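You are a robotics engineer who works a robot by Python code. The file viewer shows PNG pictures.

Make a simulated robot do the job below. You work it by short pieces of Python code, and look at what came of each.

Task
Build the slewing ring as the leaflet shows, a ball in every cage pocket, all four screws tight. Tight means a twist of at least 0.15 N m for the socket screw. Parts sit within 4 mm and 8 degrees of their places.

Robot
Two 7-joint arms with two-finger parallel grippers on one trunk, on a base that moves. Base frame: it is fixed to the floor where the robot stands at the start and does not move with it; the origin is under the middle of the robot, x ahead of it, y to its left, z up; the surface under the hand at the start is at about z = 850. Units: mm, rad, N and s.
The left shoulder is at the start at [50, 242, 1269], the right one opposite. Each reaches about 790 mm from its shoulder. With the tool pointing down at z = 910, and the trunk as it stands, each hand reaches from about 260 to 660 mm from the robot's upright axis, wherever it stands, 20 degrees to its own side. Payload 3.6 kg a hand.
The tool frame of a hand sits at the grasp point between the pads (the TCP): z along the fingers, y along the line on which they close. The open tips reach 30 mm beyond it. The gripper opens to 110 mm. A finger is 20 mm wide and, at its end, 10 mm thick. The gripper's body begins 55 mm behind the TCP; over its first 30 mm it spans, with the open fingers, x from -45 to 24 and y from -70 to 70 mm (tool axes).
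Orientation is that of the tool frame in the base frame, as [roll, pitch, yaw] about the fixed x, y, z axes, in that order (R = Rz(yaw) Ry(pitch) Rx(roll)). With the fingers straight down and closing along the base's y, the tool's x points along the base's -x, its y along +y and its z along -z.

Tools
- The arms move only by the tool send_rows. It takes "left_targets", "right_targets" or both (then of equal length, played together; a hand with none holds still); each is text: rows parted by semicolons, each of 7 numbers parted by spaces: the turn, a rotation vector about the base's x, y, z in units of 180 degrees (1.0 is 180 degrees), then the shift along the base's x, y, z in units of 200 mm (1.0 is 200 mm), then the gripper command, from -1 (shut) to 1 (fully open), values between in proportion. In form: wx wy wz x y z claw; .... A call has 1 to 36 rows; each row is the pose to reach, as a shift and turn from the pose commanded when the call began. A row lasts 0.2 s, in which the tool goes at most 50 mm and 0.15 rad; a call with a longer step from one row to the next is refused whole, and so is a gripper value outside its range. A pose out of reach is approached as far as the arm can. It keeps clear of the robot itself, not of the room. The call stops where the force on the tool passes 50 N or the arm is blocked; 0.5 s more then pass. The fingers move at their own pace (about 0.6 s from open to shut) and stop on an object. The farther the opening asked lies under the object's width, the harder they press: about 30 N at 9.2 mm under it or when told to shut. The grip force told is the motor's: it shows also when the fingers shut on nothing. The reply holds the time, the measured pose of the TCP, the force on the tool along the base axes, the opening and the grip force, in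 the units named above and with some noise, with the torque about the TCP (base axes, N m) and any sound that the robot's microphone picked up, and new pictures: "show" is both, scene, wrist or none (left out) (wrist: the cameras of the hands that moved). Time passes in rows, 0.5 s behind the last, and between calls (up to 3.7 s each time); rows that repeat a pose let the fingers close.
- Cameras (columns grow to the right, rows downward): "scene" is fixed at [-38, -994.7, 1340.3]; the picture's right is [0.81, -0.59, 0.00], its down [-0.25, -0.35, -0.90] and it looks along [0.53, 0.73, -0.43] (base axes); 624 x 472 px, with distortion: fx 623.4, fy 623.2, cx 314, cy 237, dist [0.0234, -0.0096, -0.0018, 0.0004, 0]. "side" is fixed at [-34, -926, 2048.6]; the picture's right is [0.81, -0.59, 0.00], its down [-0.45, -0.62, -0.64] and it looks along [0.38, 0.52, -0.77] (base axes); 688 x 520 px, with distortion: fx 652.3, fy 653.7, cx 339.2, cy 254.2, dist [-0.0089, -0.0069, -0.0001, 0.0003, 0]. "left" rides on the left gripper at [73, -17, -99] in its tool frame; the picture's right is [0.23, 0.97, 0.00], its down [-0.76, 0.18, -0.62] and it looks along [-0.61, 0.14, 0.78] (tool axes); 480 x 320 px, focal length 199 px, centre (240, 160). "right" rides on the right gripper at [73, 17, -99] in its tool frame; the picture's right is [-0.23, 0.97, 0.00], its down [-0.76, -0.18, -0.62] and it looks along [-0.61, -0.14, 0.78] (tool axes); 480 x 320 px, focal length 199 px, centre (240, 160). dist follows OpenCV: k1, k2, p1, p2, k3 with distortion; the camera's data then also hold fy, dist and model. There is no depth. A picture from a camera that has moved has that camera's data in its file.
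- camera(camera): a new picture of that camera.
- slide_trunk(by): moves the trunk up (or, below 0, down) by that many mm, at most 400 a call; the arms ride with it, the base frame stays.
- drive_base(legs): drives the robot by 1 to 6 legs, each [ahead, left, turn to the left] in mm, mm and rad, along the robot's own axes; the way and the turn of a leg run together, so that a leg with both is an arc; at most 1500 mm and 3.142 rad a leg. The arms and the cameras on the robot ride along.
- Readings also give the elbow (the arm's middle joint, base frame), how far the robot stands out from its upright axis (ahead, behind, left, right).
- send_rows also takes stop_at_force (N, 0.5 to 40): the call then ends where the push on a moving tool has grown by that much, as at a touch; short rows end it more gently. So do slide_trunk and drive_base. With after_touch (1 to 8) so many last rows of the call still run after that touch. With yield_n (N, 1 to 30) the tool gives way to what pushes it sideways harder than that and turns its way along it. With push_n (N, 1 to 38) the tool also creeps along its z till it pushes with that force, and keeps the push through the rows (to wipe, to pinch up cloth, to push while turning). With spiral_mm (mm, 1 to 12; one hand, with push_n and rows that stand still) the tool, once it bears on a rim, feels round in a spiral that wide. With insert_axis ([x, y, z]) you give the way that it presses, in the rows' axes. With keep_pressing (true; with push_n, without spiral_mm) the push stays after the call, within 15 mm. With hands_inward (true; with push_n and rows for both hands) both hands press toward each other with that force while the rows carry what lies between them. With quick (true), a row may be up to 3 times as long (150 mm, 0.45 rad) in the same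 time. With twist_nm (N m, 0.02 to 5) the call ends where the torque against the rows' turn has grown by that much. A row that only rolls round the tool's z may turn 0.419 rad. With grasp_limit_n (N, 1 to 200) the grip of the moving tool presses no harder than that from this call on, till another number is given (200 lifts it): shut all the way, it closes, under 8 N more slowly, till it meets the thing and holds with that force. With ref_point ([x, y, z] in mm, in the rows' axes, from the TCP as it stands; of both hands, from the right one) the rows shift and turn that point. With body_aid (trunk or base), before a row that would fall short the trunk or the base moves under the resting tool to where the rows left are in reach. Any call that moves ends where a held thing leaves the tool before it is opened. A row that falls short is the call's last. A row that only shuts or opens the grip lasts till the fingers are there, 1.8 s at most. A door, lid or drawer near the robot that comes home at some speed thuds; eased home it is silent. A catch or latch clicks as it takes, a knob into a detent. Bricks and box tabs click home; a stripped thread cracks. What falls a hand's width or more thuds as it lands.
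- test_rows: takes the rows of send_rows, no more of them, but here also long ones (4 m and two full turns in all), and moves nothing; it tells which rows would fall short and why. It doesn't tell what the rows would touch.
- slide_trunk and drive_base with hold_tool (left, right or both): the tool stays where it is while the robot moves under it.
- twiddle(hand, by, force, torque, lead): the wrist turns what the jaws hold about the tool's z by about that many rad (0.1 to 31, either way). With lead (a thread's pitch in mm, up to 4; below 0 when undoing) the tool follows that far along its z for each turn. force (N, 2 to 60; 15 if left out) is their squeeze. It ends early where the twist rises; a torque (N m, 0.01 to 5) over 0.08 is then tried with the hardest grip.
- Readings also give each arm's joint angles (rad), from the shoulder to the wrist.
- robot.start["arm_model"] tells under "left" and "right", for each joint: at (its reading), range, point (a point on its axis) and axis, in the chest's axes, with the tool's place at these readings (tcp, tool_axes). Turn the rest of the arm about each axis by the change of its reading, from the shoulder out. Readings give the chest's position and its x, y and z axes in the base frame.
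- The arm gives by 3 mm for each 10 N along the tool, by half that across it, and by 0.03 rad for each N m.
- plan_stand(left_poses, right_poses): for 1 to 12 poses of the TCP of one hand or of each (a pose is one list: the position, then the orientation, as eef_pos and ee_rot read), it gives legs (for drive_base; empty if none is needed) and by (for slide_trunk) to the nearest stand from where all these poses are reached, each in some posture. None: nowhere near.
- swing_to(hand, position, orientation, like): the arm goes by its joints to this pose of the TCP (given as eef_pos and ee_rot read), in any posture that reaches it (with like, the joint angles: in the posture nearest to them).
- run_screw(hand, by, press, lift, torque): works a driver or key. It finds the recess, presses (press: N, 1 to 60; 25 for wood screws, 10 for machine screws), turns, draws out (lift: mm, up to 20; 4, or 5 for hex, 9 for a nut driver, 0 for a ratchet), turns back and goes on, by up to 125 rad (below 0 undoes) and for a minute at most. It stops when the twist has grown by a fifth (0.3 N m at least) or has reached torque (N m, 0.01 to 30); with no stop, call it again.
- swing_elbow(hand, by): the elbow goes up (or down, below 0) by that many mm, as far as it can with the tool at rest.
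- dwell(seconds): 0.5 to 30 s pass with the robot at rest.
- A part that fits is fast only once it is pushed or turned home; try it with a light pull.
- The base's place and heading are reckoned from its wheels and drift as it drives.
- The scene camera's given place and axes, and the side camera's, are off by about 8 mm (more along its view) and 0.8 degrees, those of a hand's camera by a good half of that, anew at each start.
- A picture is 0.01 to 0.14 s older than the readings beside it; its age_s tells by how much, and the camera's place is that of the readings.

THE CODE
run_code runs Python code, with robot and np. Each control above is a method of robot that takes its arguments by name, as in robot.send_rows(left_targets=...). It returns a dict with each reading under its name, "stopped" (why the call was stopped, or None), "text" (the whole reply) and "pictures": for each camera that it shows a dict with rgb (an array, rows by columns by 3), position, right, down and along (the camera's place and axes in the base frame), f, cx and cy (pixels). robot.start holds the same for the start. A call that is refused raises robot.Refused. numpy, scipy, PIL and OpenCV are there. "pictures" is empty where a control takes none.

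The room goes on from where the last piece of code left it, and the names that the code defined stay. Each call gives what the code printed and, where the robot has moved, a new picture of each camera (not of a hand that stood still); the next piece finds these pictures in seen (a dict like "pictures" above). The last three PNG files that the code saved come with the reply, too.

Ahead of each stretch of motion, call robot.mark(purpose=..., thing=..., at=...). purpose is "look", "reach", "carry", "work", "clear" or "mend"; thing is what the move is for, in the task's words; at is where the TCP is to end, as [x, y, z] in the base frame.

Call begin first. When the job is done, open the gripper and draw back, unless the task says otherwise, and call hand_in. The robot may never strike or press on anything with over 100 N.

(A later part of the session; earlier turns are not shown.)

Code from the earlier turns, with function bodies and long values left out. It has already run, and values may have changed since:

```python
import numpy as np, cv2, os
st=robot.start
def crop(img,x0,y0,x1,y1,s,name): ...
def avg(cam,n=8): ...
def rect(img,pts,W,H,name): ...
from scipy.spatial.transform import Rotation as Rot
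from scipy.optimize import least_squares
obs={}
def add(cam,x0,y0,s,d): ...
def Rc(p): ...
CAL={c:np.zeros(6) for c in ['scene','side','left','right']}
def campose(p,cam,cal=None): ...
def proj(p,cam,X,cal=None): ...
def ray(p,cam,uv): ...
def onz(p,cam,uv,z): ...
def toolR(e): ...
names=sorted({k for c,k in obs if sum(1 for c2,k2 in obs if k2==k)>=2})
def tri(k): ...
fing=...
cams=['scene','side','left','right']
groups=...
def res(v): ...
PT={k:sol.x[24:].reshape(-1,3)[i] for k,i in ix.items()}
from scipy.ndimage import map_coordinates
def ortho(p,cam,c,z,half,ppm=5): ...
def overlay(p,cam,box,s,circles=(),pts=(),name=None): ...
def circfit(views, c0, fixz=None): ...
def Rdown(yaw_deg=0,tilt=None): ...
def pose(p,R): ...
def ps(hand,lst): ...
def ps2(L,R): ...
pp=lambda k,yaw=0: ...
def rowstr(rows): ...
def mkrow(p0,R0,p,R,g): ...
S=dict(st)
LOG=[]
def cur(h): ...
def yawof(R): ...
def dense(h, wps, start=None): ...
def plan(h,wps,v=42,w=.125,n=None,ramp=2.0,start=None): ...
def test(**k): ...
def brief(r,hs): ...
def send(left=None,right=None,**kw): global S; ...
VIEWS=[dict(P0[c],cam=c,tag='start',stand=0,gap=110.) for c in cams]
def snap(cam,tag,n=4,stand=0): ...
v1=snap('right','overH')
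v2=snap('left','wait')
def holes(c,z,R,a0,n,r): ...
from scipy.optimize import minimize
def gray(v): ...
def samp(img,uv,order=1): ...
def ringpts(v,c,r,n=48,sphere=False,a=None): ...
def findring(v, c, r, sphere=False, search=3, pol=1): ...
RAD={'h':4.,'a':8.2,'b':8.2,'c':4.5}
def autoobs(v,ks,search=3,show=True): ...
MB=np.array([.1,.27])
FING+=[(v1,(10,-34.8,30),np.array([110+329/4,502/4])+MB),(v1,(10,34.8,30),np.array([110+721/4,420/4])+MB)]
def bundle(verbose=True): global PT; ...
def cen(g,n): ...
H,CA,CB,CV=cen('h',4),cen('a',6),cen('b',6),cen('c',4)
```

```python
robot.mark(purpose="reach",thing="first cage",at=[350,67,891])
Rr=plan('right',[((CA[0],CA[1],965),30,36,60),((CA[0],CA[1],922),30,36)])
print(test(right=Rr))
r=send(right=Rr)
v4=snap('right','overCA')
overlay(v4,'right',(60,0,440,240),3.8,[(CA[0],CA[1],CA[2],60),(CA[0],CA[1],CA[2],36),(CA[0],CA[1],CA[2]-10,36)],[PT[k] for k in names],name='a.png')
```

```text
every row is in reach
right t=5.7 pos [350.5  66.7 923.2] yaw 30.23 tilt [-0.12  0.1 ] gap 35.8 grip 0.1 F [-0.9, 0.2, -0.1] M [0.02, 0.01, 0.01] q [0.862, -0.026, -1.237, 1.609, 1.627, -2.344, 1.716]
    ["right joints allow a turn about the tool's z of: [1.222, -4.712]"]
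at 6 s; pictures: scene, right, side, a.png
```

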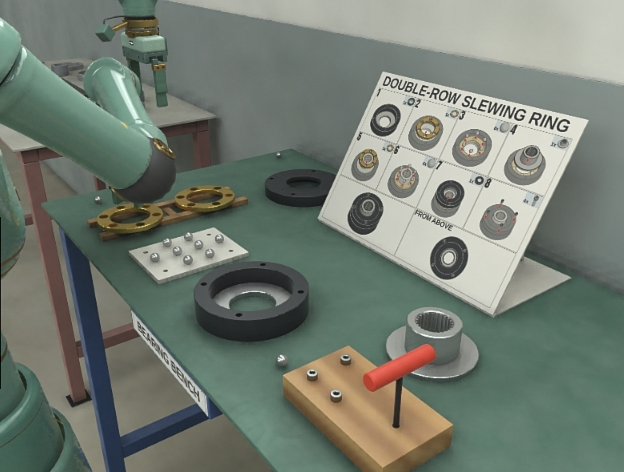

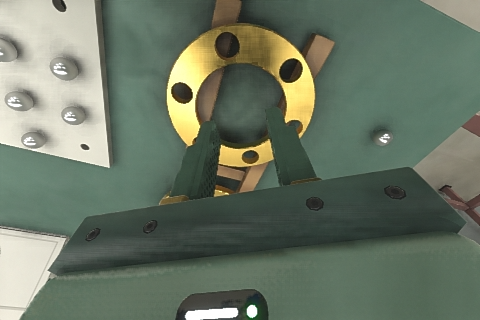

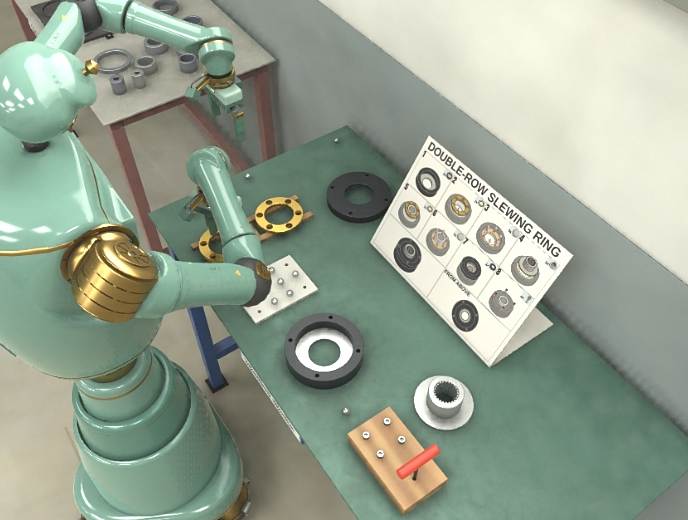

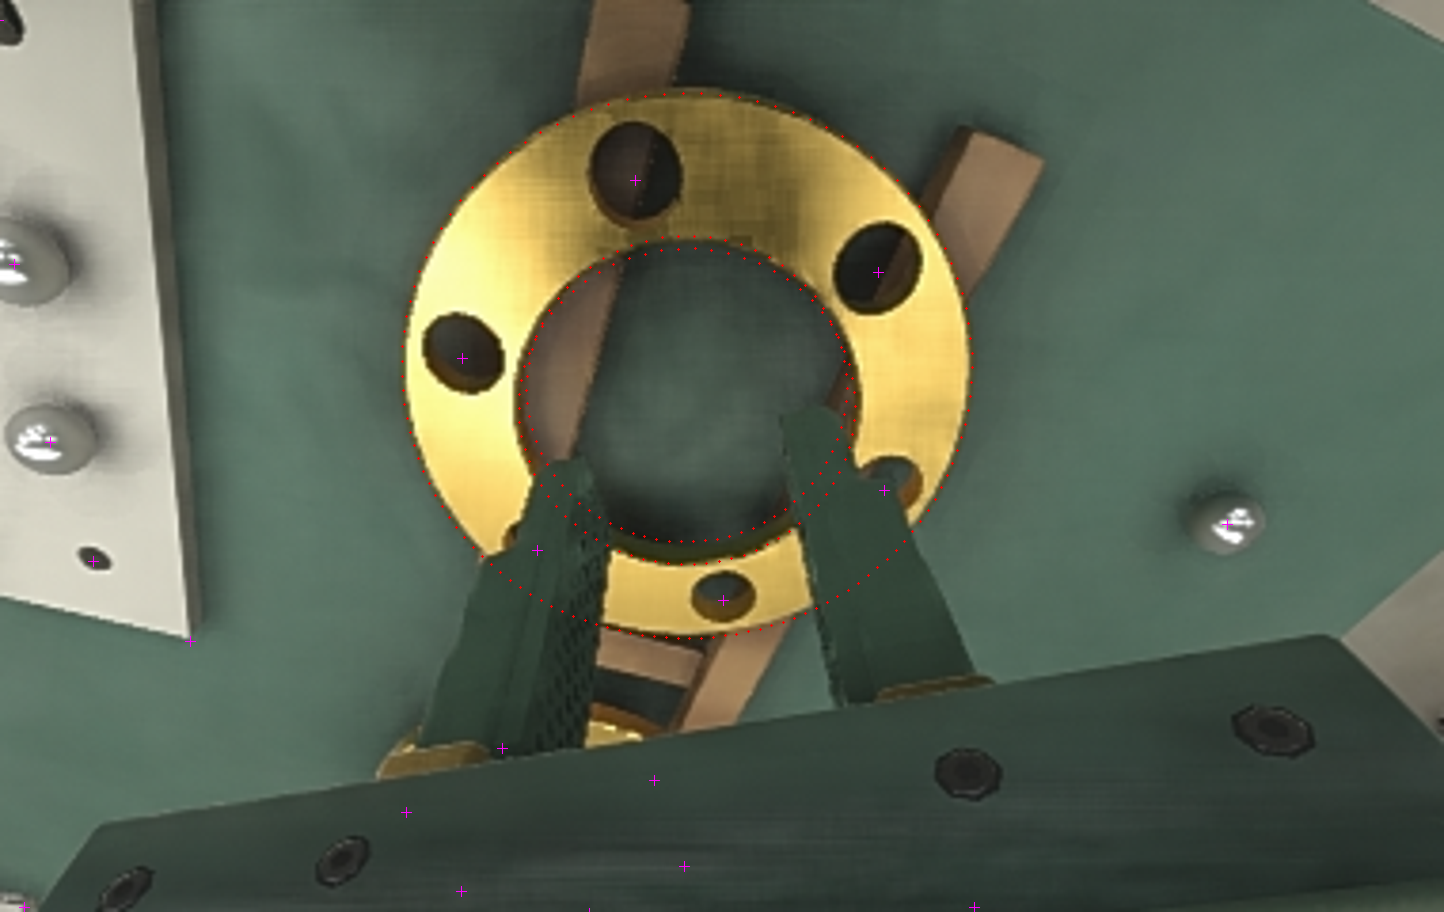

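```python
autoobs(v4,'a1 a5 a6 a3 Tb Tc Te Td Tf th2'.split())
v4['obs'].update({k:np.array([60+u/3.8,w/3.8])+MB for k,(u,w) in dict(L1=(1227,522),tc2=(189,636)).items()})
FING+=[(v4,(10,-17.9,30),np.array([60+580/3.8,461/3.8])+MB),(v4,(10,17.9,30),np.array([60+780/3.8,417/3.8])+MB)]
bundle()
H,CA,CB,CV=cen('h',4),cen('a',6),cen('b',6),cen('c',4); print(H,CA,CB,CV,PT['L4'],PT['Ta'])
def edgepts(v,c,r,n=120,search=3,pol=0,mask=None,thr=6,a=None,sphere=False,col=False):
    a=np.linspace(0,2*np.pi,n,endpoint=False) if a is None else a
    uv,nr=ringpts(v,c,r,a=a,sphere=sphere); t=np.arange(-search,search+.01,.1); g=gray(v)
    Q=uv[:,None]+t[None,:,None]*nr[:,None]
    if col:
        d=np.sqrt(sum((samp(v['f32'][...,j],Q+.6*nr[:,None])-samp(v['f32'][...,j],Q-.6*nr[:,None]))**2 for j in range(3))/3)
    else:
        d=samp(g,Q+.6*nr[:,None])-samp(g,Q-.6*nr[:,None]); d=d*pol if pol else np.abs(d)
    j=d.argmax(1); m=d.max(1)
    W=np.clip(d-.6*m[:,None],0,None)*(np.abs(t[None]-t[j][:,None])<1.2); tt=(W*t).sum(1)/(W.sum(1)+1e-9)
    Hh,Ww=g.shape
    ok=(m>thr)&(j>1)&(j<len(t)-2)&(uv[:,0]>3)&(uv[:,1]>3)&(uv[:,0]<Ww-3)&(uv[:,1]<Hh-3)
    if mask is not None: ok&=mask(uv)
    return a[ok],(uv+tt[:,None]*nr)[ok],nr[ok]
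def handmask(v):
    if v['cam'] not in('left','right'): return None
    p,R=v['tool']; g=v['gap']/2; m=np.zeros((320,480),np.uint8)
    def box(x0,x1,y0,y1,z0,z1):
        P=np.array([[x,y,z] for x in(x0,x1) for y in(y0,y1) for z in(z0,z1)])@R.T+p
        cv2.fillConvexPoly(m,cv2.convexHull(np.int32(proj(v,v['cam'],P))),1)
    for s in(1,-1): box(-10,10,s*g,s*(g+10),5,30); box(-11,11,s*g,s*(g+18),-55,6)
    box(-45,26,-75,75,-75,-52); m[240:]=1
    m=cv2.dilate(m,np.ones((9,9),np.uint8))
    return lambda uv: m[np.clip(uv[:,1].astype(int),0,319),np.clip(uv[:,0].astype(int),0,479)]==0
def fitrings(vs,c0,rings,freez=False,freer=True,search=3,it=2,show=None,col=False):
    # rings: list of (dz,r,pol); common centre
    x=np.r_[c0,[r[1] for r in rings]].astype(float)
    for _ in range(it):
        E=[]
        for v in vs:
            for i,rg in enumerate(rings):
                a,uv,nr=edgepts(v,x[:3]+[0,0,rg[0]],x[3+i],search=search,pol=rg[2],mask=handmask(v),col=col,a=rg[3] if len(rg)>3 else None)
                if len(a): E.append((v,i,a,uv,nr))
        xp=x.copy()
        def res(y):
            r=[((proj(v,v['cam'],y[:3]+np.stack([y[3+i]*np.cos(a),y[3+i]*np.sin(a),rings[i][0]+0*a],1))-uv)*nr).sum(1) for v,i,a,uv,nr in E]
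            return np.r_[np.concatenate(r),(y[2]-xp[2])*(0.01 if freez else 100),(y[3:]-xp[3:])*(0.01 if freer else 100)]
        s=least_squares(res,x,loss='cauchy',f_scale=.3); x=s.x; search=max(1.5,search*.6)
    print('fit',x,'n',len(s.fun),'med|r|',np.round(np.median(np.abs(s.fun)),2))
    return x
x=fitrings([v4],CA,[(0,60,-1),(0,36,1)])
x=fitrings([v1],H,[(0,82,0),(0,61,0),(-26,34,1)])
v5=snap('scene','s2');v6=snap('side','s2')
x=fitrings([v1,v5,v6,VIEWS[3]],H-[0,0,26],[(0,34,1)],freez=True)
x=fitrings([v1,v5,v6,VIEWS[3]],H,[(0,61,1)],freez=True)
crop(v4['rgb'],150,80,330,180,8,'a.png')
```

```text
a1 [-0.4  -0.62  1.03] 10.8 | a5 [ 0.21 -0.8   1.01] 11.6 | a6 [-0.14 -0.66  1.03] 6.0 | a3 [ 0.13 -0.75  1.02] 9.7 | Tb [ 1.31 -0.73  1.03] 4.5 | Tc [ 0.94 -1.05  1.03] 5.4 | Te [ 1.31 -1.17  1.03] 4.9 | Td [ 3.03 -0.99  0.97] 2.5 | Tf [ 0.91 -0.82  1.01] 5.9 | th2 [ 0.45 -0.71  1.15] 10.8 | 
scene [-0.38  1.47  0.67] [-1.92 -3.69  3.86] sd [0.04 0.05 0.05] [1.07 1.01 1.03]
side [ 0.   -0.18 -0.02] [2.74 2.38 0.73] sd [0.07 0.08 0.07] [2.1  1.96 1.44]
left [-0.07 -0.16  0.22] [-1.62 -2.56 -4.01] sd [0.09 0.07 0.07] [0.47 0.56 0.83]
right [-0.    0.06 -0.03] [-3.27  3.2   3.44] sd [0.08 0.05 0.06] [0.32 0.4  0.81]
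scene start mean [-0.01 -0.01] sd [0.13 0.14] 
side start mean [-0.02 -0.04] sd [0.13 0.18] 
left start mean [-0.02  0.04] sd [0.11 0.16] [-0.01  0.   -0.03] [ 0.04 -0.02 -0.04]
right start mean [0.31 0.32] sd [0.25 0.3 ] [-0.02  0.02  0.12] [ 0.08  0.2  -0.13]
right overH mean [-0.32 -0.28] sd [0.28 0.12] [ 0.   -0.02 -0.03] [-0.12 -0.44  0.35]
left wait mean [ 0.03 -0.22] sd [0.1  0.08] [ 0.02 -0.    0.04] [-0.03 -0.05  0.04]
right overCA mean [-0.06  0.19] sd [0.15 0.12] [ 0.01 -0.   -0.03] [ 0.04  0.17 -0.12]
sd h1 [0.53 0.37 0.87]
[ 371.8  -319.6   882.82] [350.19  66.56 867.97] [507.97  67.08 867.92] [711.     4.76 869.56] [ 328.05 -454.77  854.8 ] [ 317.79 -107.51  861.76]
fit [350.07  66.49 867.97  59.29  37.37] n 171 med|r| 0.14
fit [ 372.08 -319.48  882.82   82.54   61.48   34.37] n 324 med|r| 0.2
fit [ 371.77 -319.62  855.98   34.23] n 441 med|r| 0.23
fit [ 371.69 -319.49  881.22   62.34] n 324 med|r| 0.27
at 6 s; pictures: a.png
```

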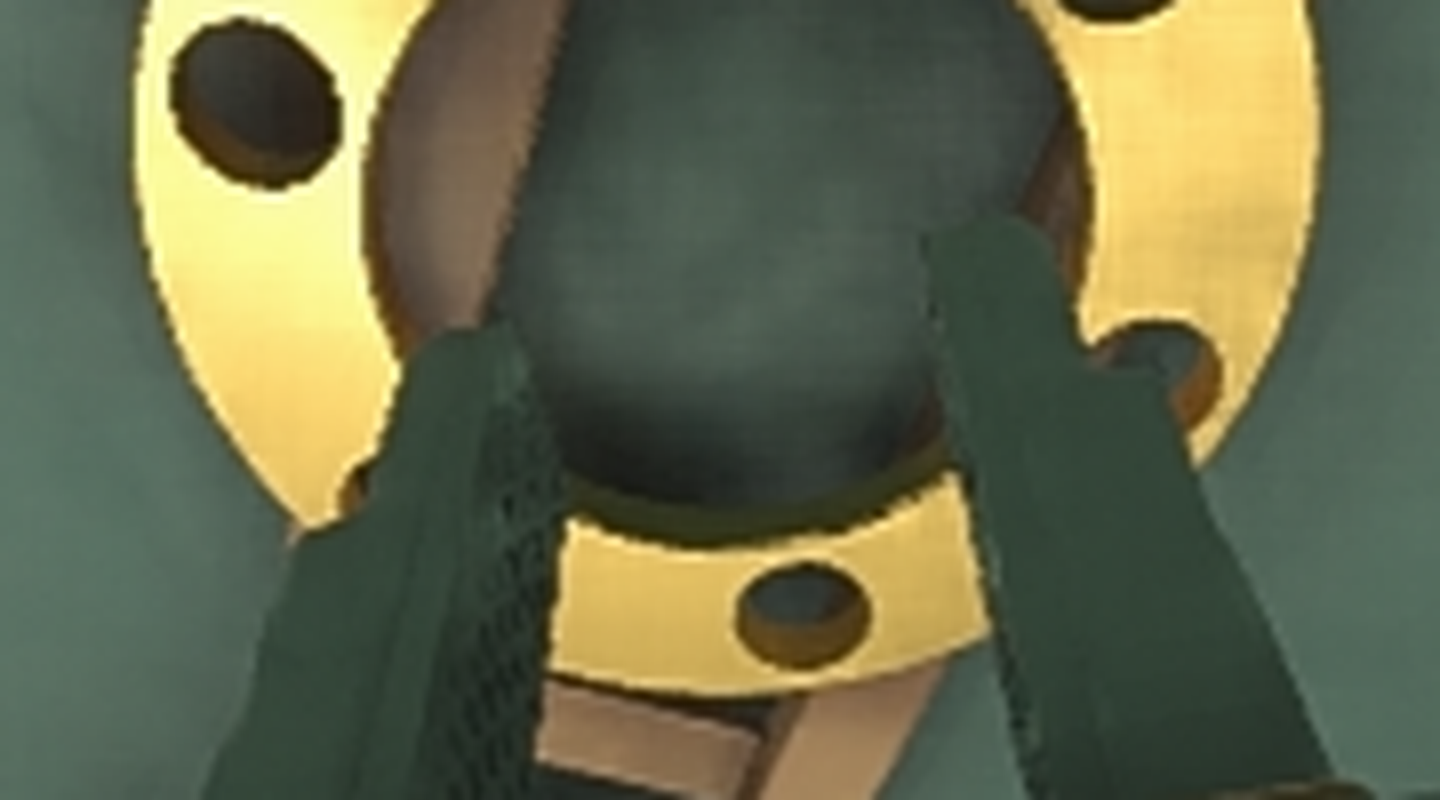

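```python
def hold(rows,gap,n=1):
    return rows+[rows[-1][:6]+[gap/55-1]]*n
Rr=plan('right',[((CA[0],CA[1],891.5),30,44)],v=20)
Rr=hold(Rr,63,2)
r=send(right=Rr)
v=snap('right','gripCA'); crop(v['rgb'],120,30,380,210,5,'a.png')
```

```text
right t=11.8 pos [351.4  66.7 893.1] yaw 29.77 tilt [0.   0.11] gap 53.9 grip 0.1 F [-0.1, -1.3, 4.8] M [-0.03, 0.04, 0.03] q [0.803, -0.028, -1.239, 1.55, 1.489, -2.243, 1.604]
    ["right joints allow a turn about the tool's z of: [1.396, -4.538]"]
at 13 s; pictures: scene, right, side, a.png
```

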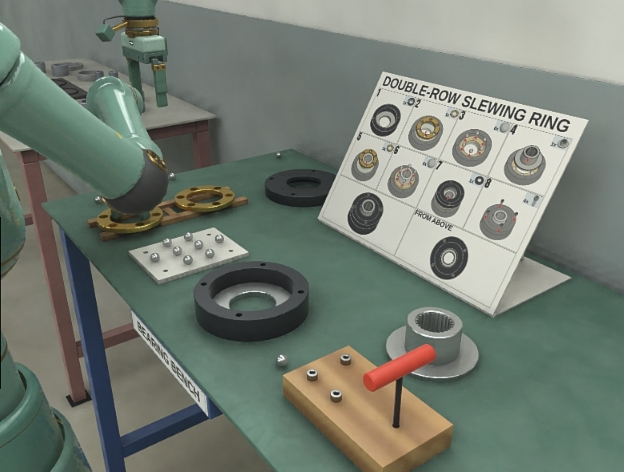

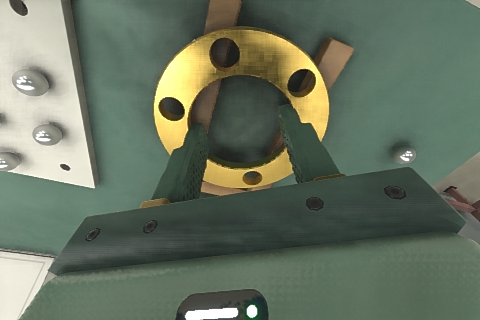

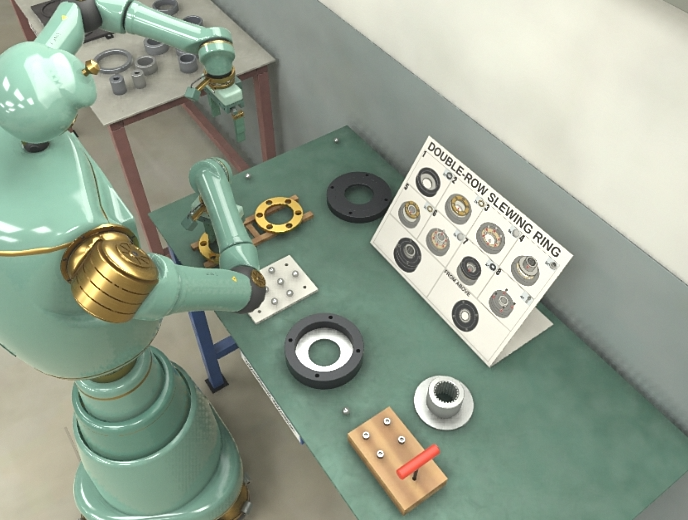

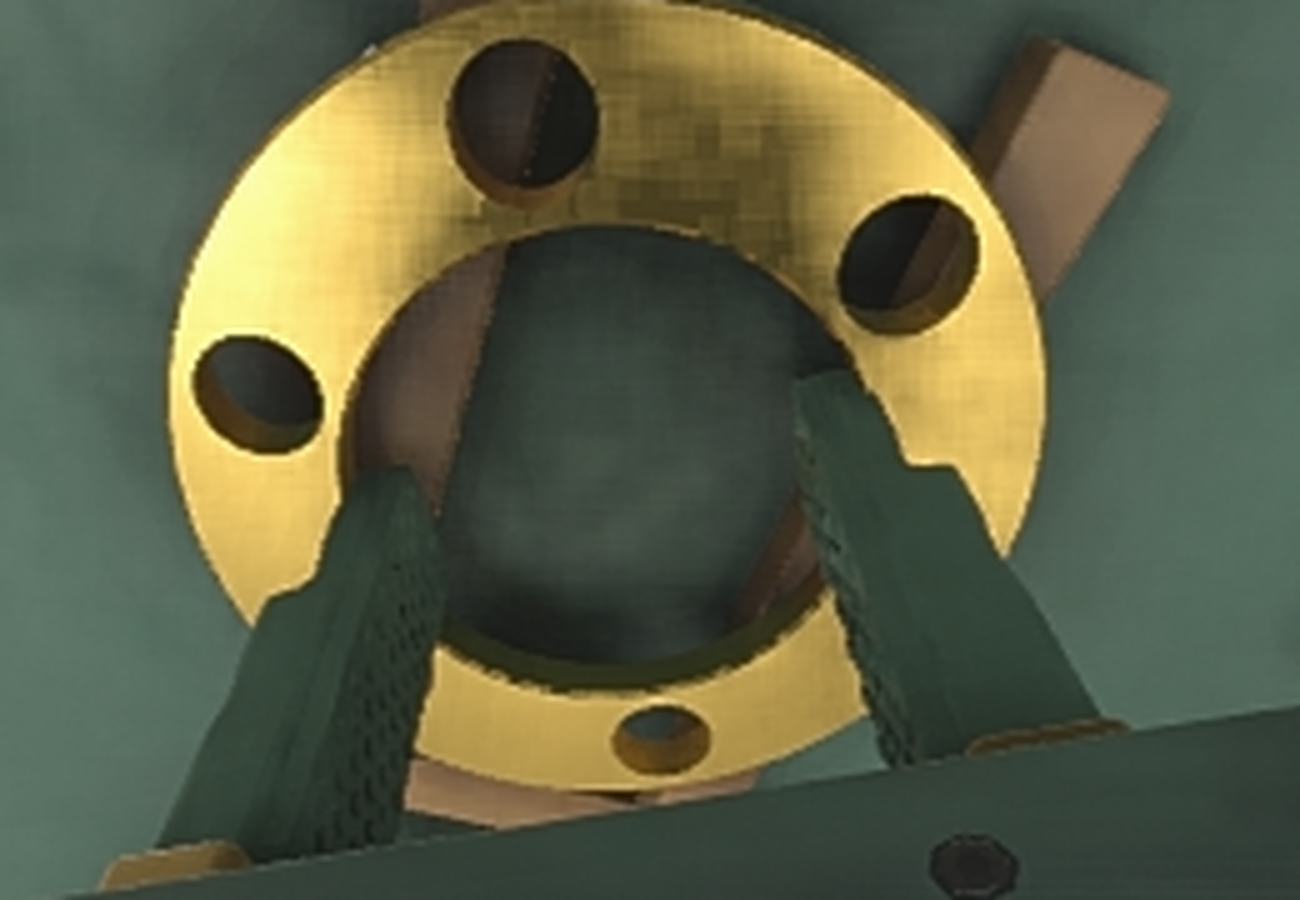

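```python
robot.mark(purpose="carry",thing="first cage",at=[372,-320,889])
p,R=cur('right')
Rr=plan('right',[(p+[0,0,30],None,66)],v=15)
r=send(right=Rr)
v7=snap('right','heldCA'); 
p,R=cur('right')
x=fitrings([v7],p-[0,0,25],[(0,59.3,-1),(0,37.3,1)],freez=True,freer=False,search=5,it=3)
print('in tool',R.T@(x[:3]-p))
overlay(v7,'right',(120,0,380,210),5,[(x[0],x[1],x[2],59.3),(x[0],x[1],x[2],37.3)],name='a.png')
```

```text
right t=15.3 pos [350.3  67.  919.6] yaw 29.77 tilt [-0.1   0.05] gap 54.0 grip 0.1 F [-0.1, -0.4, -4.3] M [0.0, -0.02, 0.0] q [0.848, -0.028, -1.229, 1.604, 1.609, -2.346, 1.714]
    ["right joints allow a turn about the tool's z of: [1.222, -4.712]"]
fit [350.2   66.88 895.81  59.3   37.3 ] n 134 med|r| 0.21
in tool [ 0.13 -0.09 23.79]
at 17 s; pictures: scene, right, side, a.png
```

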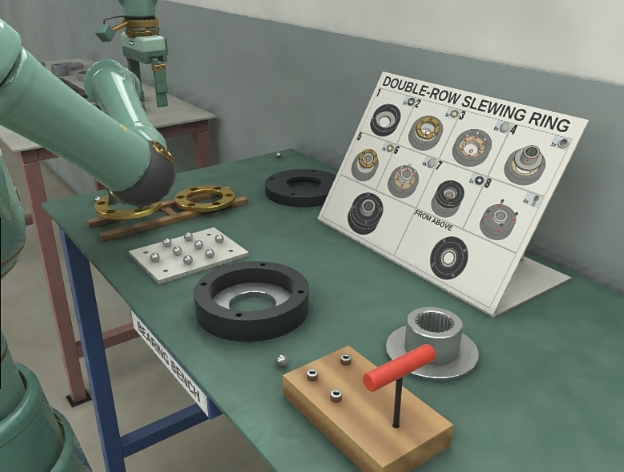

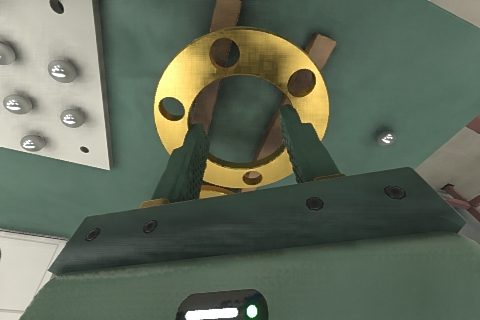

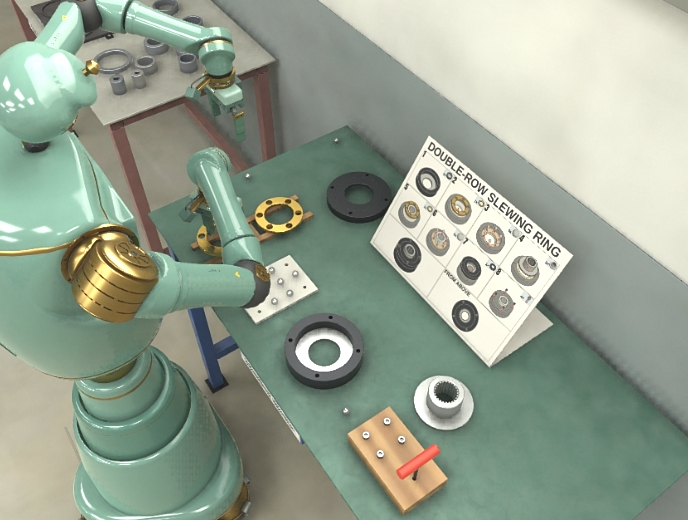

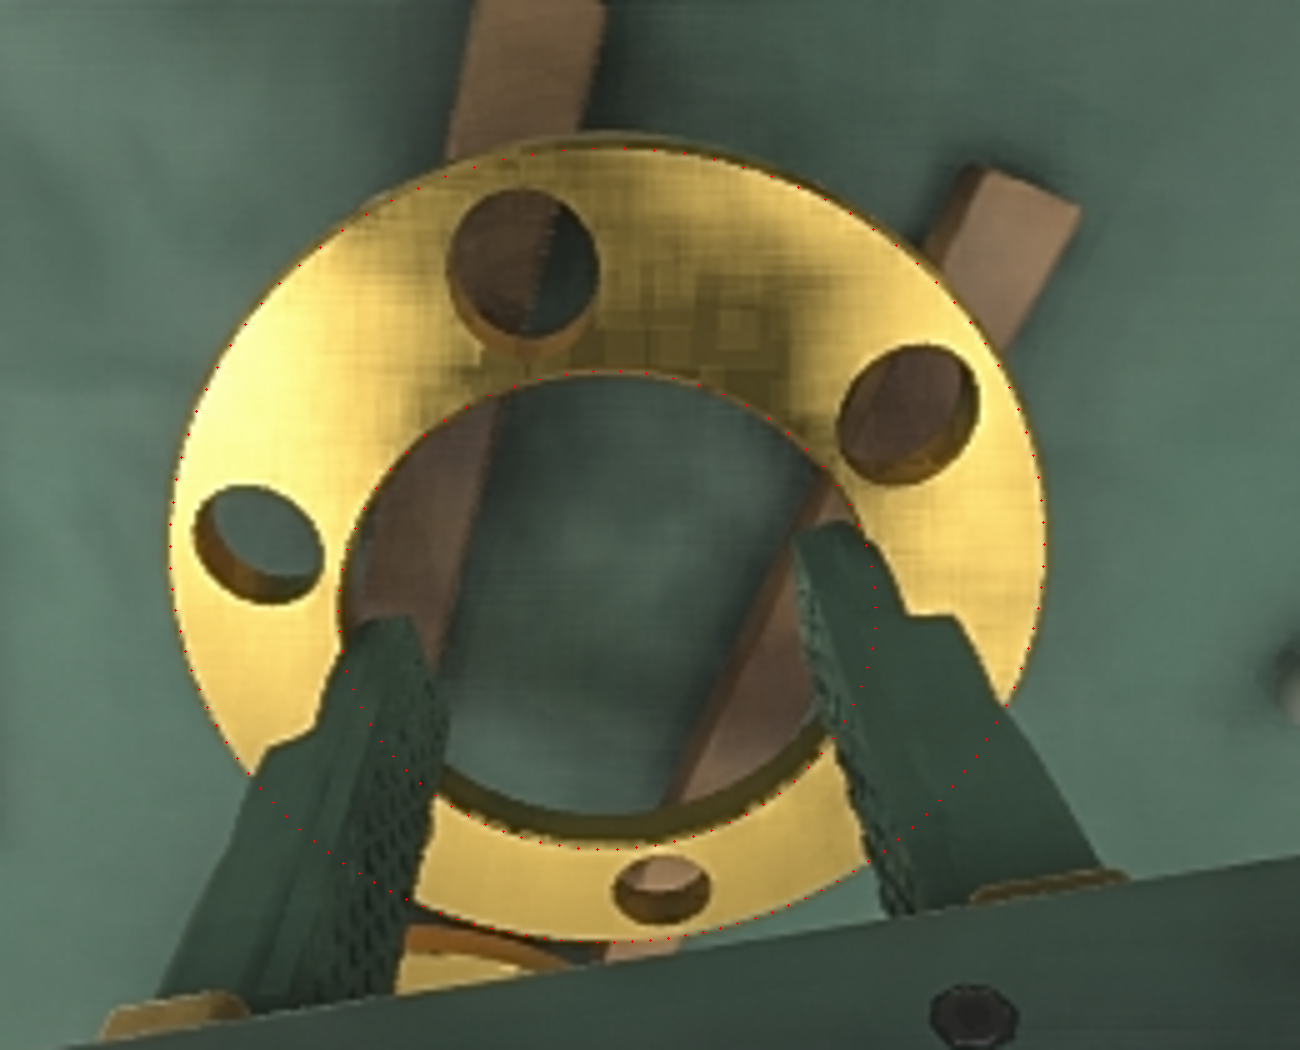

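```python
Rr=plan('right',[((352,20,950),26,66,50),((H[0],H[1],950),1.6,66,30),((H[0],H[1],922),1.6,66)],v=38)
print(test(right=Rr))
r=send(right=Rr)
v8=snap('right','CAoverH'); 
p,R=cur('right')
x=fitrings([v8],p-[0,0,24],[(0,59.3,-1),(0,37.3,1)],freez=True,freer=False,search=3,it=3)
print('in tool',R.T@(x[:3]-p))
xh=fitrings([v8],H,[(0,82.5,0),(-26.8,34.3,1)],freez=False,freer=False,col=True)
overlay(v8,'right',(100,0,400,220),4.5,[(x[0],x[1],x[2],59.3),(x[0],x[1],x[2],37.3),(H[0],H[1],H[2],82.5),(H[0],H[1],856,34.3)]+holes(H,H[2],72,43.5,4,4.3),name='a.png')
```

```text
every row is in reach
right t=22.1 pos [ 373.  -319.7  922.8] yaw 1.98 tilt [0.23 0.1 ] gap 54.1 grip 0.0 F [0.2, 0.2, -3.7] M [0.0, 0.02, 0.02] q [0.471, 1.0, -0.648, 2.032, 1.686, -2.011, 1.367]
    ["right joints allow a turn about the tool's z of: [1.571, -4.363]"]
fit [ 370.85 -321.21  898.86   59.3    37.3 ] n 122 med|r| 0.15
in tool [ 2.3  -1.47 23.93]
fit [ 371.79 -320.43  882.82   82.5    34.3 ] n 137 med|r| 0.49
at 24 s; pictures: scene, right, side, a.png
```

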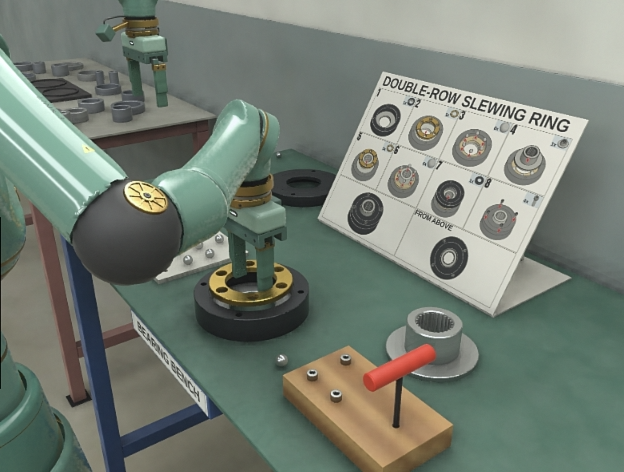

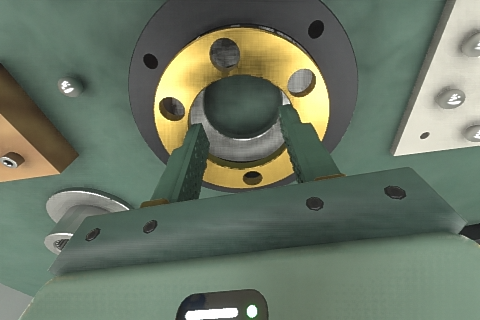

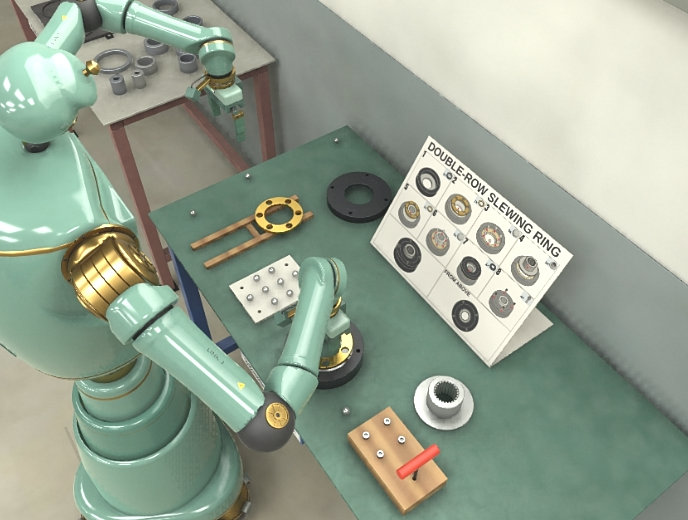

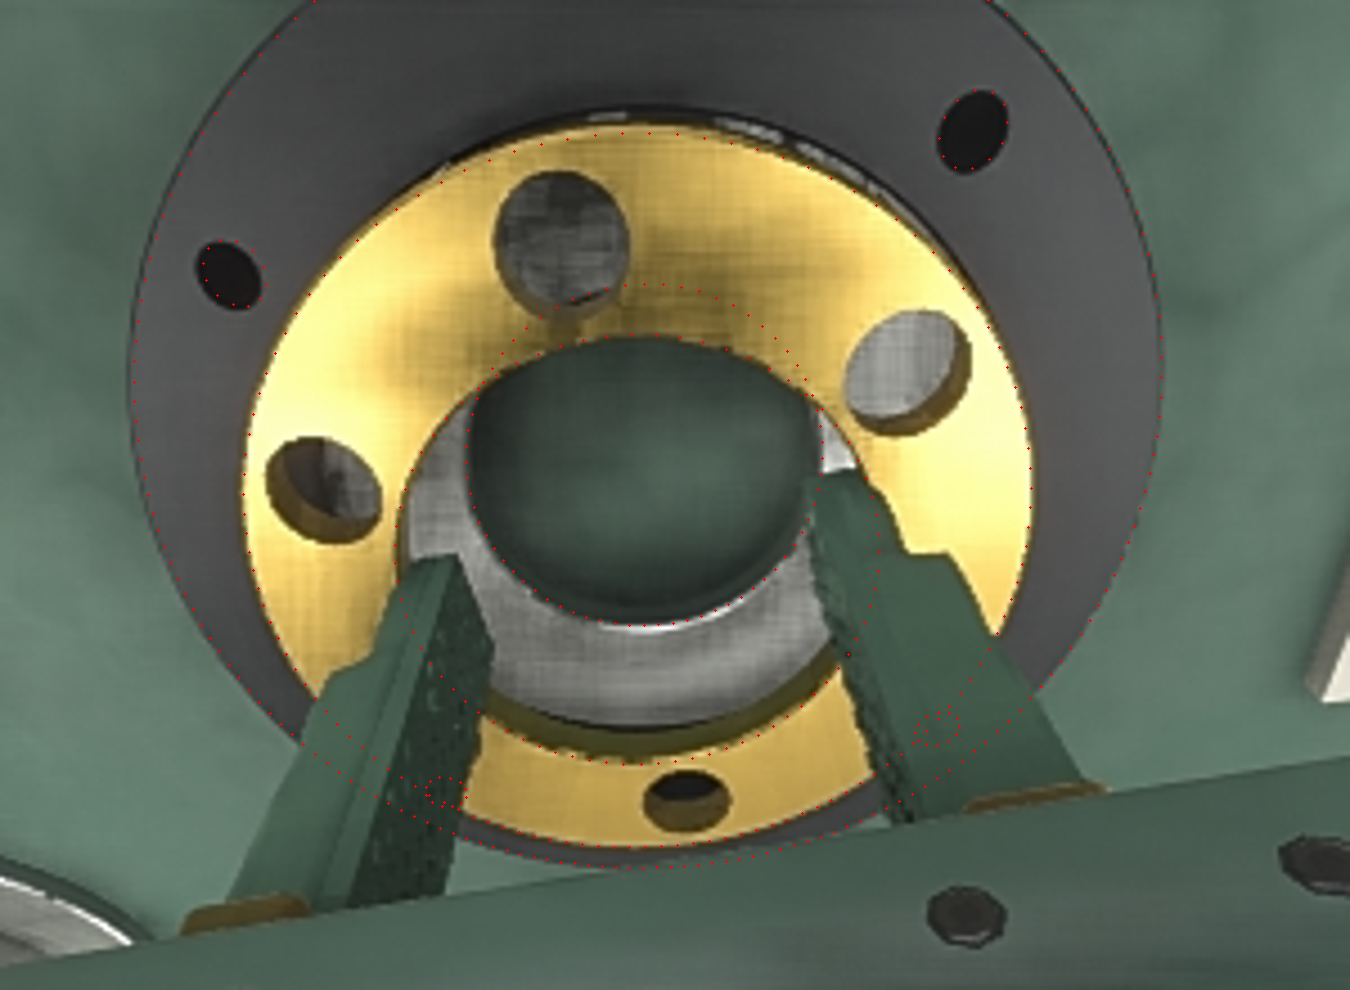

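```python
CT={}
for h,sg in (('left',-1),('right',1)):
    pos=np.array([73,17*sg,-99.]); 
    p,R=np.array(st[h+'_eef_pos']),toolR(st[h+'_ee_rot']); pc=st['pictures'][h]
    print(h,R.T@(pc['position']-p),'\n',np.round(R.T@Rc(pc),4).tolist())
for v in VIEWS:
    if v['cam'] in('left','right'):
        p,R=v['tool']; print(v['cam'],v['tag'],R.T@(v['position']-p),np.round((R.T@v['_R']).T,4).tolist())
for c in ('right','left'):
    v=seen.get(c)
    if v: print({k:v[k] for k in v if k!='rgb'})
print(robot.camera(camera='right')['taken'])
print(open('now.json').read()[:600])
```

```text
left [ 74.29 -16.7  -98.79] 
 [[0.2281, -0.7618, -0.6063], [0.9736, 0.1773, 0.1434], [-0.0018, -0.623, 0.7822]]
right [ 74.47  18.66 -98.77] 
 [[-0.2261, -0.7611, -0.608], [0.9741, -0.1768, -0.1409], [-0.0002, -0.6241, 0.7814]]
left start [ 74.29 -16.7  -98.79] [[0.2281, 0.9736, -0.0018], [-0.7618, 0.1773, -0.623], [-0.6063, 0.1434, 0.7822]]
right start [ 74.47  18.66 -98.77] [[-0.2261, 0.9741, -0.0002], [-0.7611, -0.1768, -0.6241], [-0.608, -0.1409, 0.7814]]
right overH [ 74.08  18.7  -99.1 ] [[-0.2266, 0.974, -0.0013], [-0.7611, -0.1779, -0.6238], [-0.6078, -0.1404, 0.7816]]
left wait [  74.19  -17.4  -100.39] [[0.2298, 0.9732, -0.0017], [-0.7609, 0.1786, -0.6238], [-0.6068, 0.1446, 0.7816]]
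right overCA [ 73.74  19.67 -98.08] [[-0.2264, 0.974, 0.0015], [-0.7614, -0.1761, -0.624], [-0.6075, -0.1424, 0.7814]]
right gripCA [ 73.52  20.49 -98.44] [[-0.2258, 0.9742, 0.0014], [-0.7622, -0.1758, -0.6231], [-0.6067, -0.1417, 0.7822]]
right heldCA [ 72.98  19.01 -99.35] [[-0.2274, 0.9738, -0.0008], [-0.7613, -0.1783, -0.6234], [-0.6072, -0.1412, 0.7819]]
right CAoverH [ 75.    17.58 -99.15] [[-0.2274, 0.9738, 0.0002], [-0.7622, -0.1779, -0.6225], [-0.6061, -0.1417, 0.7827]]
{'position': array([ 297.1, -304.8, 1021.7]), 'right': array([0.19, 0.98, 0.  ]), 'down': array([ 0.77, -0.15,  0.63]), 'along': array([ 0.61, -0.12, -0.78]), 'f': 198.7, 'cx': 240.0, 'cy': 160.0, 'age_s': 0.047}
{'position': array([ 417.8,  232.4, 1160.1]), 'right': array([-0.23,  0.97,  0.  ]), 'down': array([0.76, 0.18, 0.62]), 'along': array([ 0.61,  0.14, -0.78]), 'f': 198.7, 'cx': 240.0, 'cy': 160.0, 'age_s': 0.034}

{"scene": "pics/134_scene", "right": "pics/134_right", "left": "pics/134_left", "side": "pics/134_side"}
at 26 s; pictures: none, as the robot has not moved
```

```python
print(v7['spread'],v8['spread'],v4['spread'],v8['position'])
for i in range(5):
    r=robot.camera(camera='right'); p=r['pictures']['right']; print(p['position'],np.round(p['along'],4).tolist(),np.round(p['right'],4).tolist(),p['age_s'])
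for r in LOG:
    print(r['clock'],r['right_eef_pos'],r['right_ee_rot'],r['chest position'],r['robot x, y, heading'])
AM=st['arm_model']
def fk(h,q,chest_p,chest_ax):
    m=AM[h]; p=np.array(m['tcp']); R=np.array(m['tool_axes']).T
    for j in range(6,-1,-1):
        Rj=Rot.from_rotvec(np.array(m['axis'][j])/np.linalg.norm(m['axis'][j])*(q[j]-m['at'][j])).as_matrix(); o=np.array(m['point'][j])
        p=o+Rj@(p-o); R=Rj@R
    C=np.array(chest_ax).T
    return np.array(chest_p)+C@p,C@R
for r in [st]+LOG:
    p,R=fk('right',r['right_joint angles'],r['chest position'],r['chest axes']); print(p,p-r['right_eef_pos'])
```

```text
[1.5 0.4 0.4] [0.1 0.3 0.1] [0. 0. 0.] [ 297.05 -304.9  1021.67]
[ 297.1 -304.9 1021.7] [0.6137, -0.1195, -0.7804] [0.1937, 0.981, 0.0022] 0.027
[ 297.1 -304.9 1021.7] [0.6137, -0.1194, -0.7804] [0.1937, 0.981, 0.0022] 0.035
[ 297.1 -304.9 1021.7] [0.6137, -0.1194, -0.7804] [0.1937, 0.981, 0.0022] 0.019
[ 297.1 -304.9 1021.7] [0.6137, -0.1195, -0.7804] [0.1937, 0.981, 0.0022] 0.05
[ 297.1 -304.9 1021.7] [0.6137, -0.1195, -0.7804] [0.1937, 0.981, 0.0022] 0.025
3.0 [351.9, -264.0, 1039.6] [-3.139, -0.002, -2.935] [30.0, 0.1, 1270.3] [-0.7, 1.0, 0.005]
5.7 [350.5, 66.7, 923.2] [3.139, -0.001, -2.614] [30.0, 0.6, 1269.8] [-0.7, 1.0, 0.005]
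11.8 [351.4, 66.7, 893.1] [3.14, 0.001, -2.622] [29.8, 0.3, 1269.8] [-0.7, 1.0, 0.005]
15.3 [350.3, 67.0, 919.6] [3.14, -0.001, -2.622] [30.3, 0.6, 1269.5] [-0.7, 1.0, 0.005]
22.1 [373.0, -319.7, 922.8] [3.14, 0.004, -3.107] [30.4, 0.1, 1269.3] [-0.7, 1.0, 0.005]
[ 334.15 -460.24 1205.33] [-0.35  1.46  0.73]
[ 351.49 -263.62 1039.16] [-0.41  0.38 -0.44]
[349.64  68.38 922.39] [-0.86  1.68 -0.81]
[350.15  68.2  891.89] [-1.25  1.5  -1.21]
[350.27  67.93 918.76] [-0.03  0.93 -0.84]
[ 372.21 -319.99  922.32] [-0.79 -0.29 -0.48]
at 29 s; pictures: none, as the robot has not moved
```

```python
for h,sg in (('left',-1),('right',1)):
    Rm=Rot.from_matrix([v['tool'][1].T@v['_R'] for v in VIEWS if v['cam']=='right']).mean().as_matrix()
    if h=='left':
        Rm=np.diag([1,-1,1])@Rm@np.diag([-1,1,1])
    CT[h]=(np.array([73,17*sg,-99.]),Rm); print(np.round(Rm.T,4).tolist())
TOFF={'left':np.zeros(3),'right':np.zeros(3)}
def toolof(v,cam=None,off=True):
    cam=cam or v['cam']; R=(v['_R'] if '_R' in v else Rc(v))@CT[cam][1].T
    return np.array(v['position'])-R@CT[cam][0]+(R@TOFF[cam] if off else 0),R
def cur(h):
    return toolof(robot.camera(camera=h)['pictures'][h],h)
def snap(cam,tag,n=4,stand=None):
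    acc=[];ps_=[]
    robot.camera(camera=cam)
    for i in range(n):
        p=robot.camera(camera=cam)['pictures'][cam]; acc.append(p['rgb'].astype(np.float32)); ps_.append(p)
    q=dict(p); q['f32']=np.mean(acc,0); q['rgb']=np.clip(q['f32']+.5,0,255).astype(np.uint8)
    for k in ('position','right','down','along'): q[k]=np.mean([a[k] for a in ps_],0)
    q['spread']=np.ptp([a['position'] for a in ps_],axis=0)
    q['_R']=Rc(q); q['cam']=cam; q['tag']=tag; q['stand']=STAND if stand is None else stand
    if cam in('left','right'): q['gap']=S[cam+'_finger_gap']; q['tool']=toolof(q)
    VIEWS.append(q); return q
STAND=0
def bundle(verbose=True):
    vs=[v for v in VIEWS if v.get('obs')]
    nm=sorted({k for v in vs for k in v['obs']}); ii={k:i for i,k in enumerate(nm)}
    hv=[v for v in vs if v['cam'] in('left','right')]
    for j,v in enumerate(hv): v['_j']=j
    nP=len(nm)*3; N0=33
    D=[(v,np.array([ii[k] for k in v['obs']]),np.array(list(v['obs'].values())),np.array([.15 if ((k[0] in 'habcdp' and k[1].isdigit()) or k.startswith('th') or k[0]=='T') else .35 for k in v['obs']])) for v in vs]
    G=[[ii[k] for k in g if k in ii] for g in groups]
    Xp=np.array([PT[k] for k in nm]); FT=[toolof(f[0],off=False) for f in FING]
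    def res(x):
        cal={c:x[6*i:6*i+6] for i,c in enumerate(cams)}; X=x[N0:N0+nP].reshape(-1,3); E=x[N0+nP:].reshape(-1,6); r=[]
        to={'left':x[24:27],'right':x[27:30]}; dr=x[30:33]
        for v,idx,uv,sg in D:
            hand=v['cam'] in('left','right')
            c=cal[v['cam']]+(E[v['_j']] if hand else 0); Y=X[idx]
            if hand and v['stand']==1: Y=drift(Y,dr)
            r.append(((proj(v,v['cam'],Y,c)-uv)/sg[:,None]).ravel())
        for c in cams:
            s=(0.012,6) if c in('scene','side') else (0.006,3.5)
            r+= [cal[c][:3]/s[0],cal[c][3:]/s[1]]
        r+=[(E[:,:3]/.0008).ravel(),(E[:,3:]/.3).ravel(),x[24:30]/1.,dr/[20,20,.05]]
        for f,(p,R) in zip(FING,FT):
            v,pt,uv=f[:3]; W=p+R@(np.array(pt)+to[v['cam']]); r.append((proj(v,v['cam'],W,cal[v['cam']])-uv)/(f[3] if len(f)>3 else 1.2))
        for g in G:
            if len(g)>1: z=X[g,2]; r.append((z-z.mean())/.15)
        r.append(((X-Xp)/30).ravel())
        return np.concatenate(r)
    x0=np.r_[np.concatenate([CAL[c] for c in cams]),TOFF['left'],TOFF['right'],DR,Xp.ravel(),np.zeros(6*len(hv))]
    s=least_squares(res,x0,loss='soft_l1',f_scale=1.5,x_scale=np.r_[np.tile([.01]*3+[5]*3,4),np.ones(8),.003,np.ones(nP),np.tile([.001]*3+[.3]*3,len(hv))],max_nfev=30)
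    for i,c in enumerate(cams): CAL[c]=s.x[6*i:6*i+6]
    TOFF['left'],TOFF['right']=s.x[24:27],s.x[27:30]; DR[:]=s.x[30:33]
    for k,i in ii.items(): PT[k]=s.x[N0:N0+nP].reshape(-1,3)[i]
    for v in VIEWS:
        if v['cam'] in('left','right'): v['tool']=toolof(v)
    sd=np.sqrt(np.diag(np.linalg.inv(s.jac.T@s.jac)))
    if verbose:
        for i,c in enumerate(cams): print(c,np.degrees(CAL[c][:3]),CAL[c][3:],'sd',np.degrees(sd[6*i:6*i+3]),sd[6*i+3:6*i+6])
        print('TOFF',TOFF,'DR',DR[:2],np.degrees(DR[2]))
        for v,idx,uv,sg in D:
            if v['cam'] in('left','right'):
                Y=np.array([PT[k] for k in v['obs']]); Y=drift(Y,DR) if v['stand']==1 else Y
                e=proj(v,v['cam'],Y)-uv; E=s.x[N0+nP:].reshape(-1,6)[v['_j']]
                print(v['cam'],v['tag'],'mean',e.mean(0),'sd',e.std(0),np.degrees(E[:3]),E[3:])
DR=np.zeros(3)
def drift(Y,d):
    Y=np.array(Y,float); c,s=np.cos(d[2]),np.sin(d[2]); o=np.array([400.,-150,0])
    return (Y-o)@np.array([[c,s,0],[-s,c,0],[0,0,1]])+o+[d[0],d[1],0]
autoobs(v8,'h1 h4 th3 Tg Th'.split())
v8['obs']['L4']=findring(v8,PT['L4'],8,True,3,pol=0)[0]
bundle()
H,CA,CB,CV=cen('h',4),cen('a',6),cen('b',6),cen('c',4); print(H,CA,CB,CV,PT['L4'],PT['Ta'])
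v9=snap('right','CAoverH2'); p,R=v9['tool']
x=fitrings([v9],p-[0,0,24],[(0,59.3,-1),(0,37.3,1)],freez=True,freer=False,search=3,it=3); print('tool',p,'in tool',R.T@(x[:3]-p))
xh=fitrings([v9],H,[(0,82.5,0)],freez=False,freer=True,col=True)
xh=fitrings([v9],H,[(-26.8,34.3,1)],freez=False,freer=True,col=True)
for k in ('h1','h4'): print(onz(v9,'right',findring(v9,PT[k],4.3)[0],H[2])-PT[k])
```

```text
[[0.2266, 0.974, -0.0001], [-0.7615, 0.1771, -0.6235], [-0.6072, 0.1414, 0.7819]]
[[-0.2266, 0.974, 0.0001], [-0.7615, -0.1771, -0.6235], [-0.6072, -0.1414, 0.7819]]
h1 [-0.53  0.44  1.13] 6.6 | h4 [-1.31  0.93  1.12] 6.9 | th3 [0.34 0.24 1.21] 10.4 | Tg [-3.93 -2.77  1.  ] 2.7 | Th [0.47 0.45 1.  ] 5.4 | 
scene [-0.43  1.43  0.62] [-2.96 -4.74  4.5 ] sd [0.04 0.06 0.06] [1.25 1.22 1.23]
side [-0.03 -0.2  -0.08] [1.48 1.38 1.82] sd [0.07 0.08 0.08] [2.22 2.09 1.65]
left [-0.06 -0.15  0.15] [-0.42 -3.81 -4.71] sd [0.1  0.08 0.08] [0.8  0.9  1.02]
right [ 0.01  0.05 -0.06] [-2.07  2.15  2.62] sd [0.08 0.06 0.07] [0.67 0.77 1.  ]
TOFF {'left': array([0.29, 0.16, 0.5 ]), 'right': array([-0.05, -0.42, -0.47])} DR [-0.  0.] -1.782950815037101e-16
left start mean [0.01 0.15] sd [0.12 0.18] [-0.03  0.01 -0.03] [ 0.09  0.09 -0.04]
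right start mean [0.28 0.41] sd [0.24 0.27] [-0.04  0.03  0.06] [ 0.11  0.45 -0.23]
right overH mean [-0.37 -0.16] sd [0.4  0.26] [-0.02  0.01 -0.08] [-0.34 -0.38  0.36]
left wait mean [-0.02 -0.35] sd [0.12 0.06] [ 0.03 -0.01  0.04] [-0.08 -0.17  0.03]
right overCA mean [-0.08  0.34] sd [0.16 0.19] [ 0.02  0.   -0.06] [ 0.02  0.27 -0.13]
right CAoverH mean [ 0.09 -0.12] sd [1.52 1.23] [ 0.05 -0.06  0.08] [ 0.1  -0.23  0.04]
[ 370.53 -318.62  883.26] [348.56  67.21 868.03] [506.23  67.88 867.98] [709.14   5.79 869.65] [ 327.78 -453.13  854.45] [ 316.38 -106.8   861.96]
fit [ 369.84 -319.82  898.84   59.3    37.3 ] n 119 med|r| 0.17
tool [ 370.96 -319.67  923.34] in tool [ 1.19 -0.16 24.5 ]
fit [ 370.54 -318.74  883.26   82.85] n 54 med|r| 0.19
fit [ 370.87 -319.18  883.26   34.  ] n 89 med|r| 0.26
[ 0.22 -0.11  0.03]
[ 0.4  -0.42 -0.07]
at 32 s; pictures: none, as the robot has not moved
```

```python
for k in ('Tg','L4'): v8['obs'].pop(k)
def rel(h,pts,v=20,n=None):
    # pts: (shift, gap or None) from the commanded pose
    p,R=np.zeros(3),np.eye(3)
    return plan(h,[(np.array(a[0],float),None,a[1])+tuple(a[2:]) for a in pts],v=v,n=n,start=(p,R))
rows=[[0,0,0,dx/200,dy/200,dz/200,66/55-1] for dx,dy,dz in [(.75,1.,-2),(.75,1.,-5),(.75,1.,-8),(.75,1.,-12),(.75,1.,-17),(.75,1.,-22),(.75,1.,-27),(.75,1.,-31),(.75,1.,-34),(.75,1.,-36),(.75,1.,-37)]]
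r=send(right=rows,stop_at_force=7)
print(cur('right')[0])
```

```text
right t=37.4 pos [ 372.13 -316.61  890.06] yaw 1.87 tilt [0.09 0.12] gap 54.1 grip 0.1 F [0.9, -1.4, 2.0] M [0.14, -0.01, -0.01] q [0.421, 0.953, -0.658, 1.967, 1.576, -1.936, 1.292]
STOPPED stopped in row 11 (right hand): the force on the tool changed by as much as was asked; the commanded pose now lies on the row's line, as far along as the tool got
    ["right joints allow a turn about the tool's z of: [1.571, -4.189]", "stopped in row 11 (right hand): the force on the tool changed by as much as was asked; the commanded pose now lies on the row's line, as far along as the tool got"]
[ 372.14 -316.52  890.07]
at 38 s; pictures: scene, right, side
```

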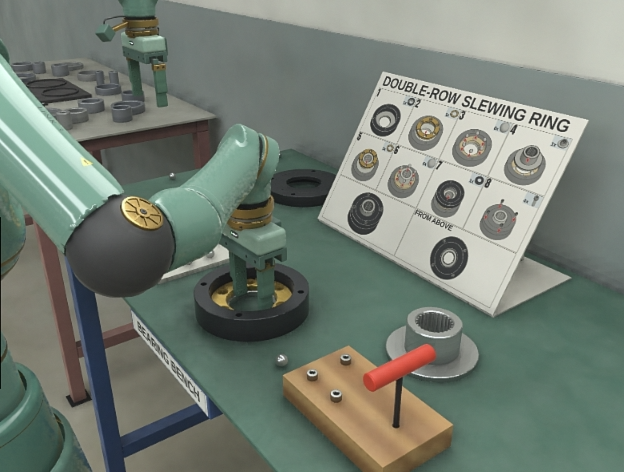

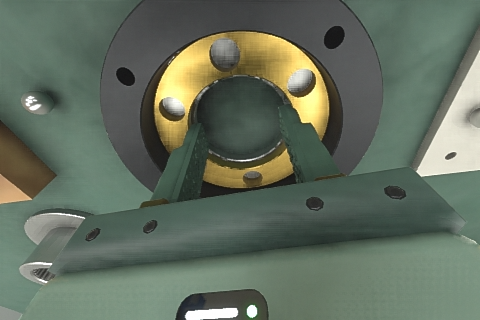

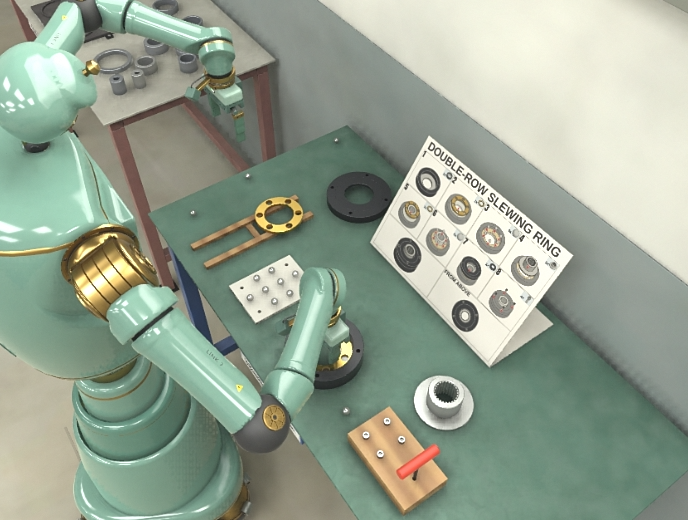

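```python
v10=snap('right','CAinH'); p,R=v10['tool']
x=fitrings([v10],p-[0,0,24],[(0,59.3,-1),(0,37.3,1)],freez=True,freer=False,search=3,it=3); print('tool',p,'in tool',R.T@(x[:3]-p))
xh=fitrings([v10],H,[(0,82.8,0)],freez=False,freer=True,col=True,search=4)
for k in ('h1','h4'): print(onz(v10,'right',findring(v10,PT[k],4.3,search=5)[0],H[2])-PT[k])
for k,rr in (('th3',3.5),): print(onz(v10,'right',findring(v10,PT[k],rr,search=5)[0],PT[k][2])-PT[k])
overlay(v10,'right',(80,0,400,220),4.3,[(x[0],x[1],x[2],59.3),(x[0],x[1],x[2],37.3),(H[0],H[1],H[2],82.5),(H[0],H[1],856.5,34.3)]+holes(H,H[2],72,43.5,4,4.3),name='a.png')
```

```text
fit [ 370.95 -316.71  865.37   59.3    37.3 ] n 117 med|r| 0.18
tool [ 372.06 -316.52  890.05] in tool [ 1.19 -0.2  24.68]
fit [ 370.62 -316.94  883.26   81.87] n 52 med|r| 0.13
[1.03 1.26 0.03]
[ 1.08  1.91 -0.07]
[0.47 0.77 0.  ]
at 42 s; pictures: a.png
```

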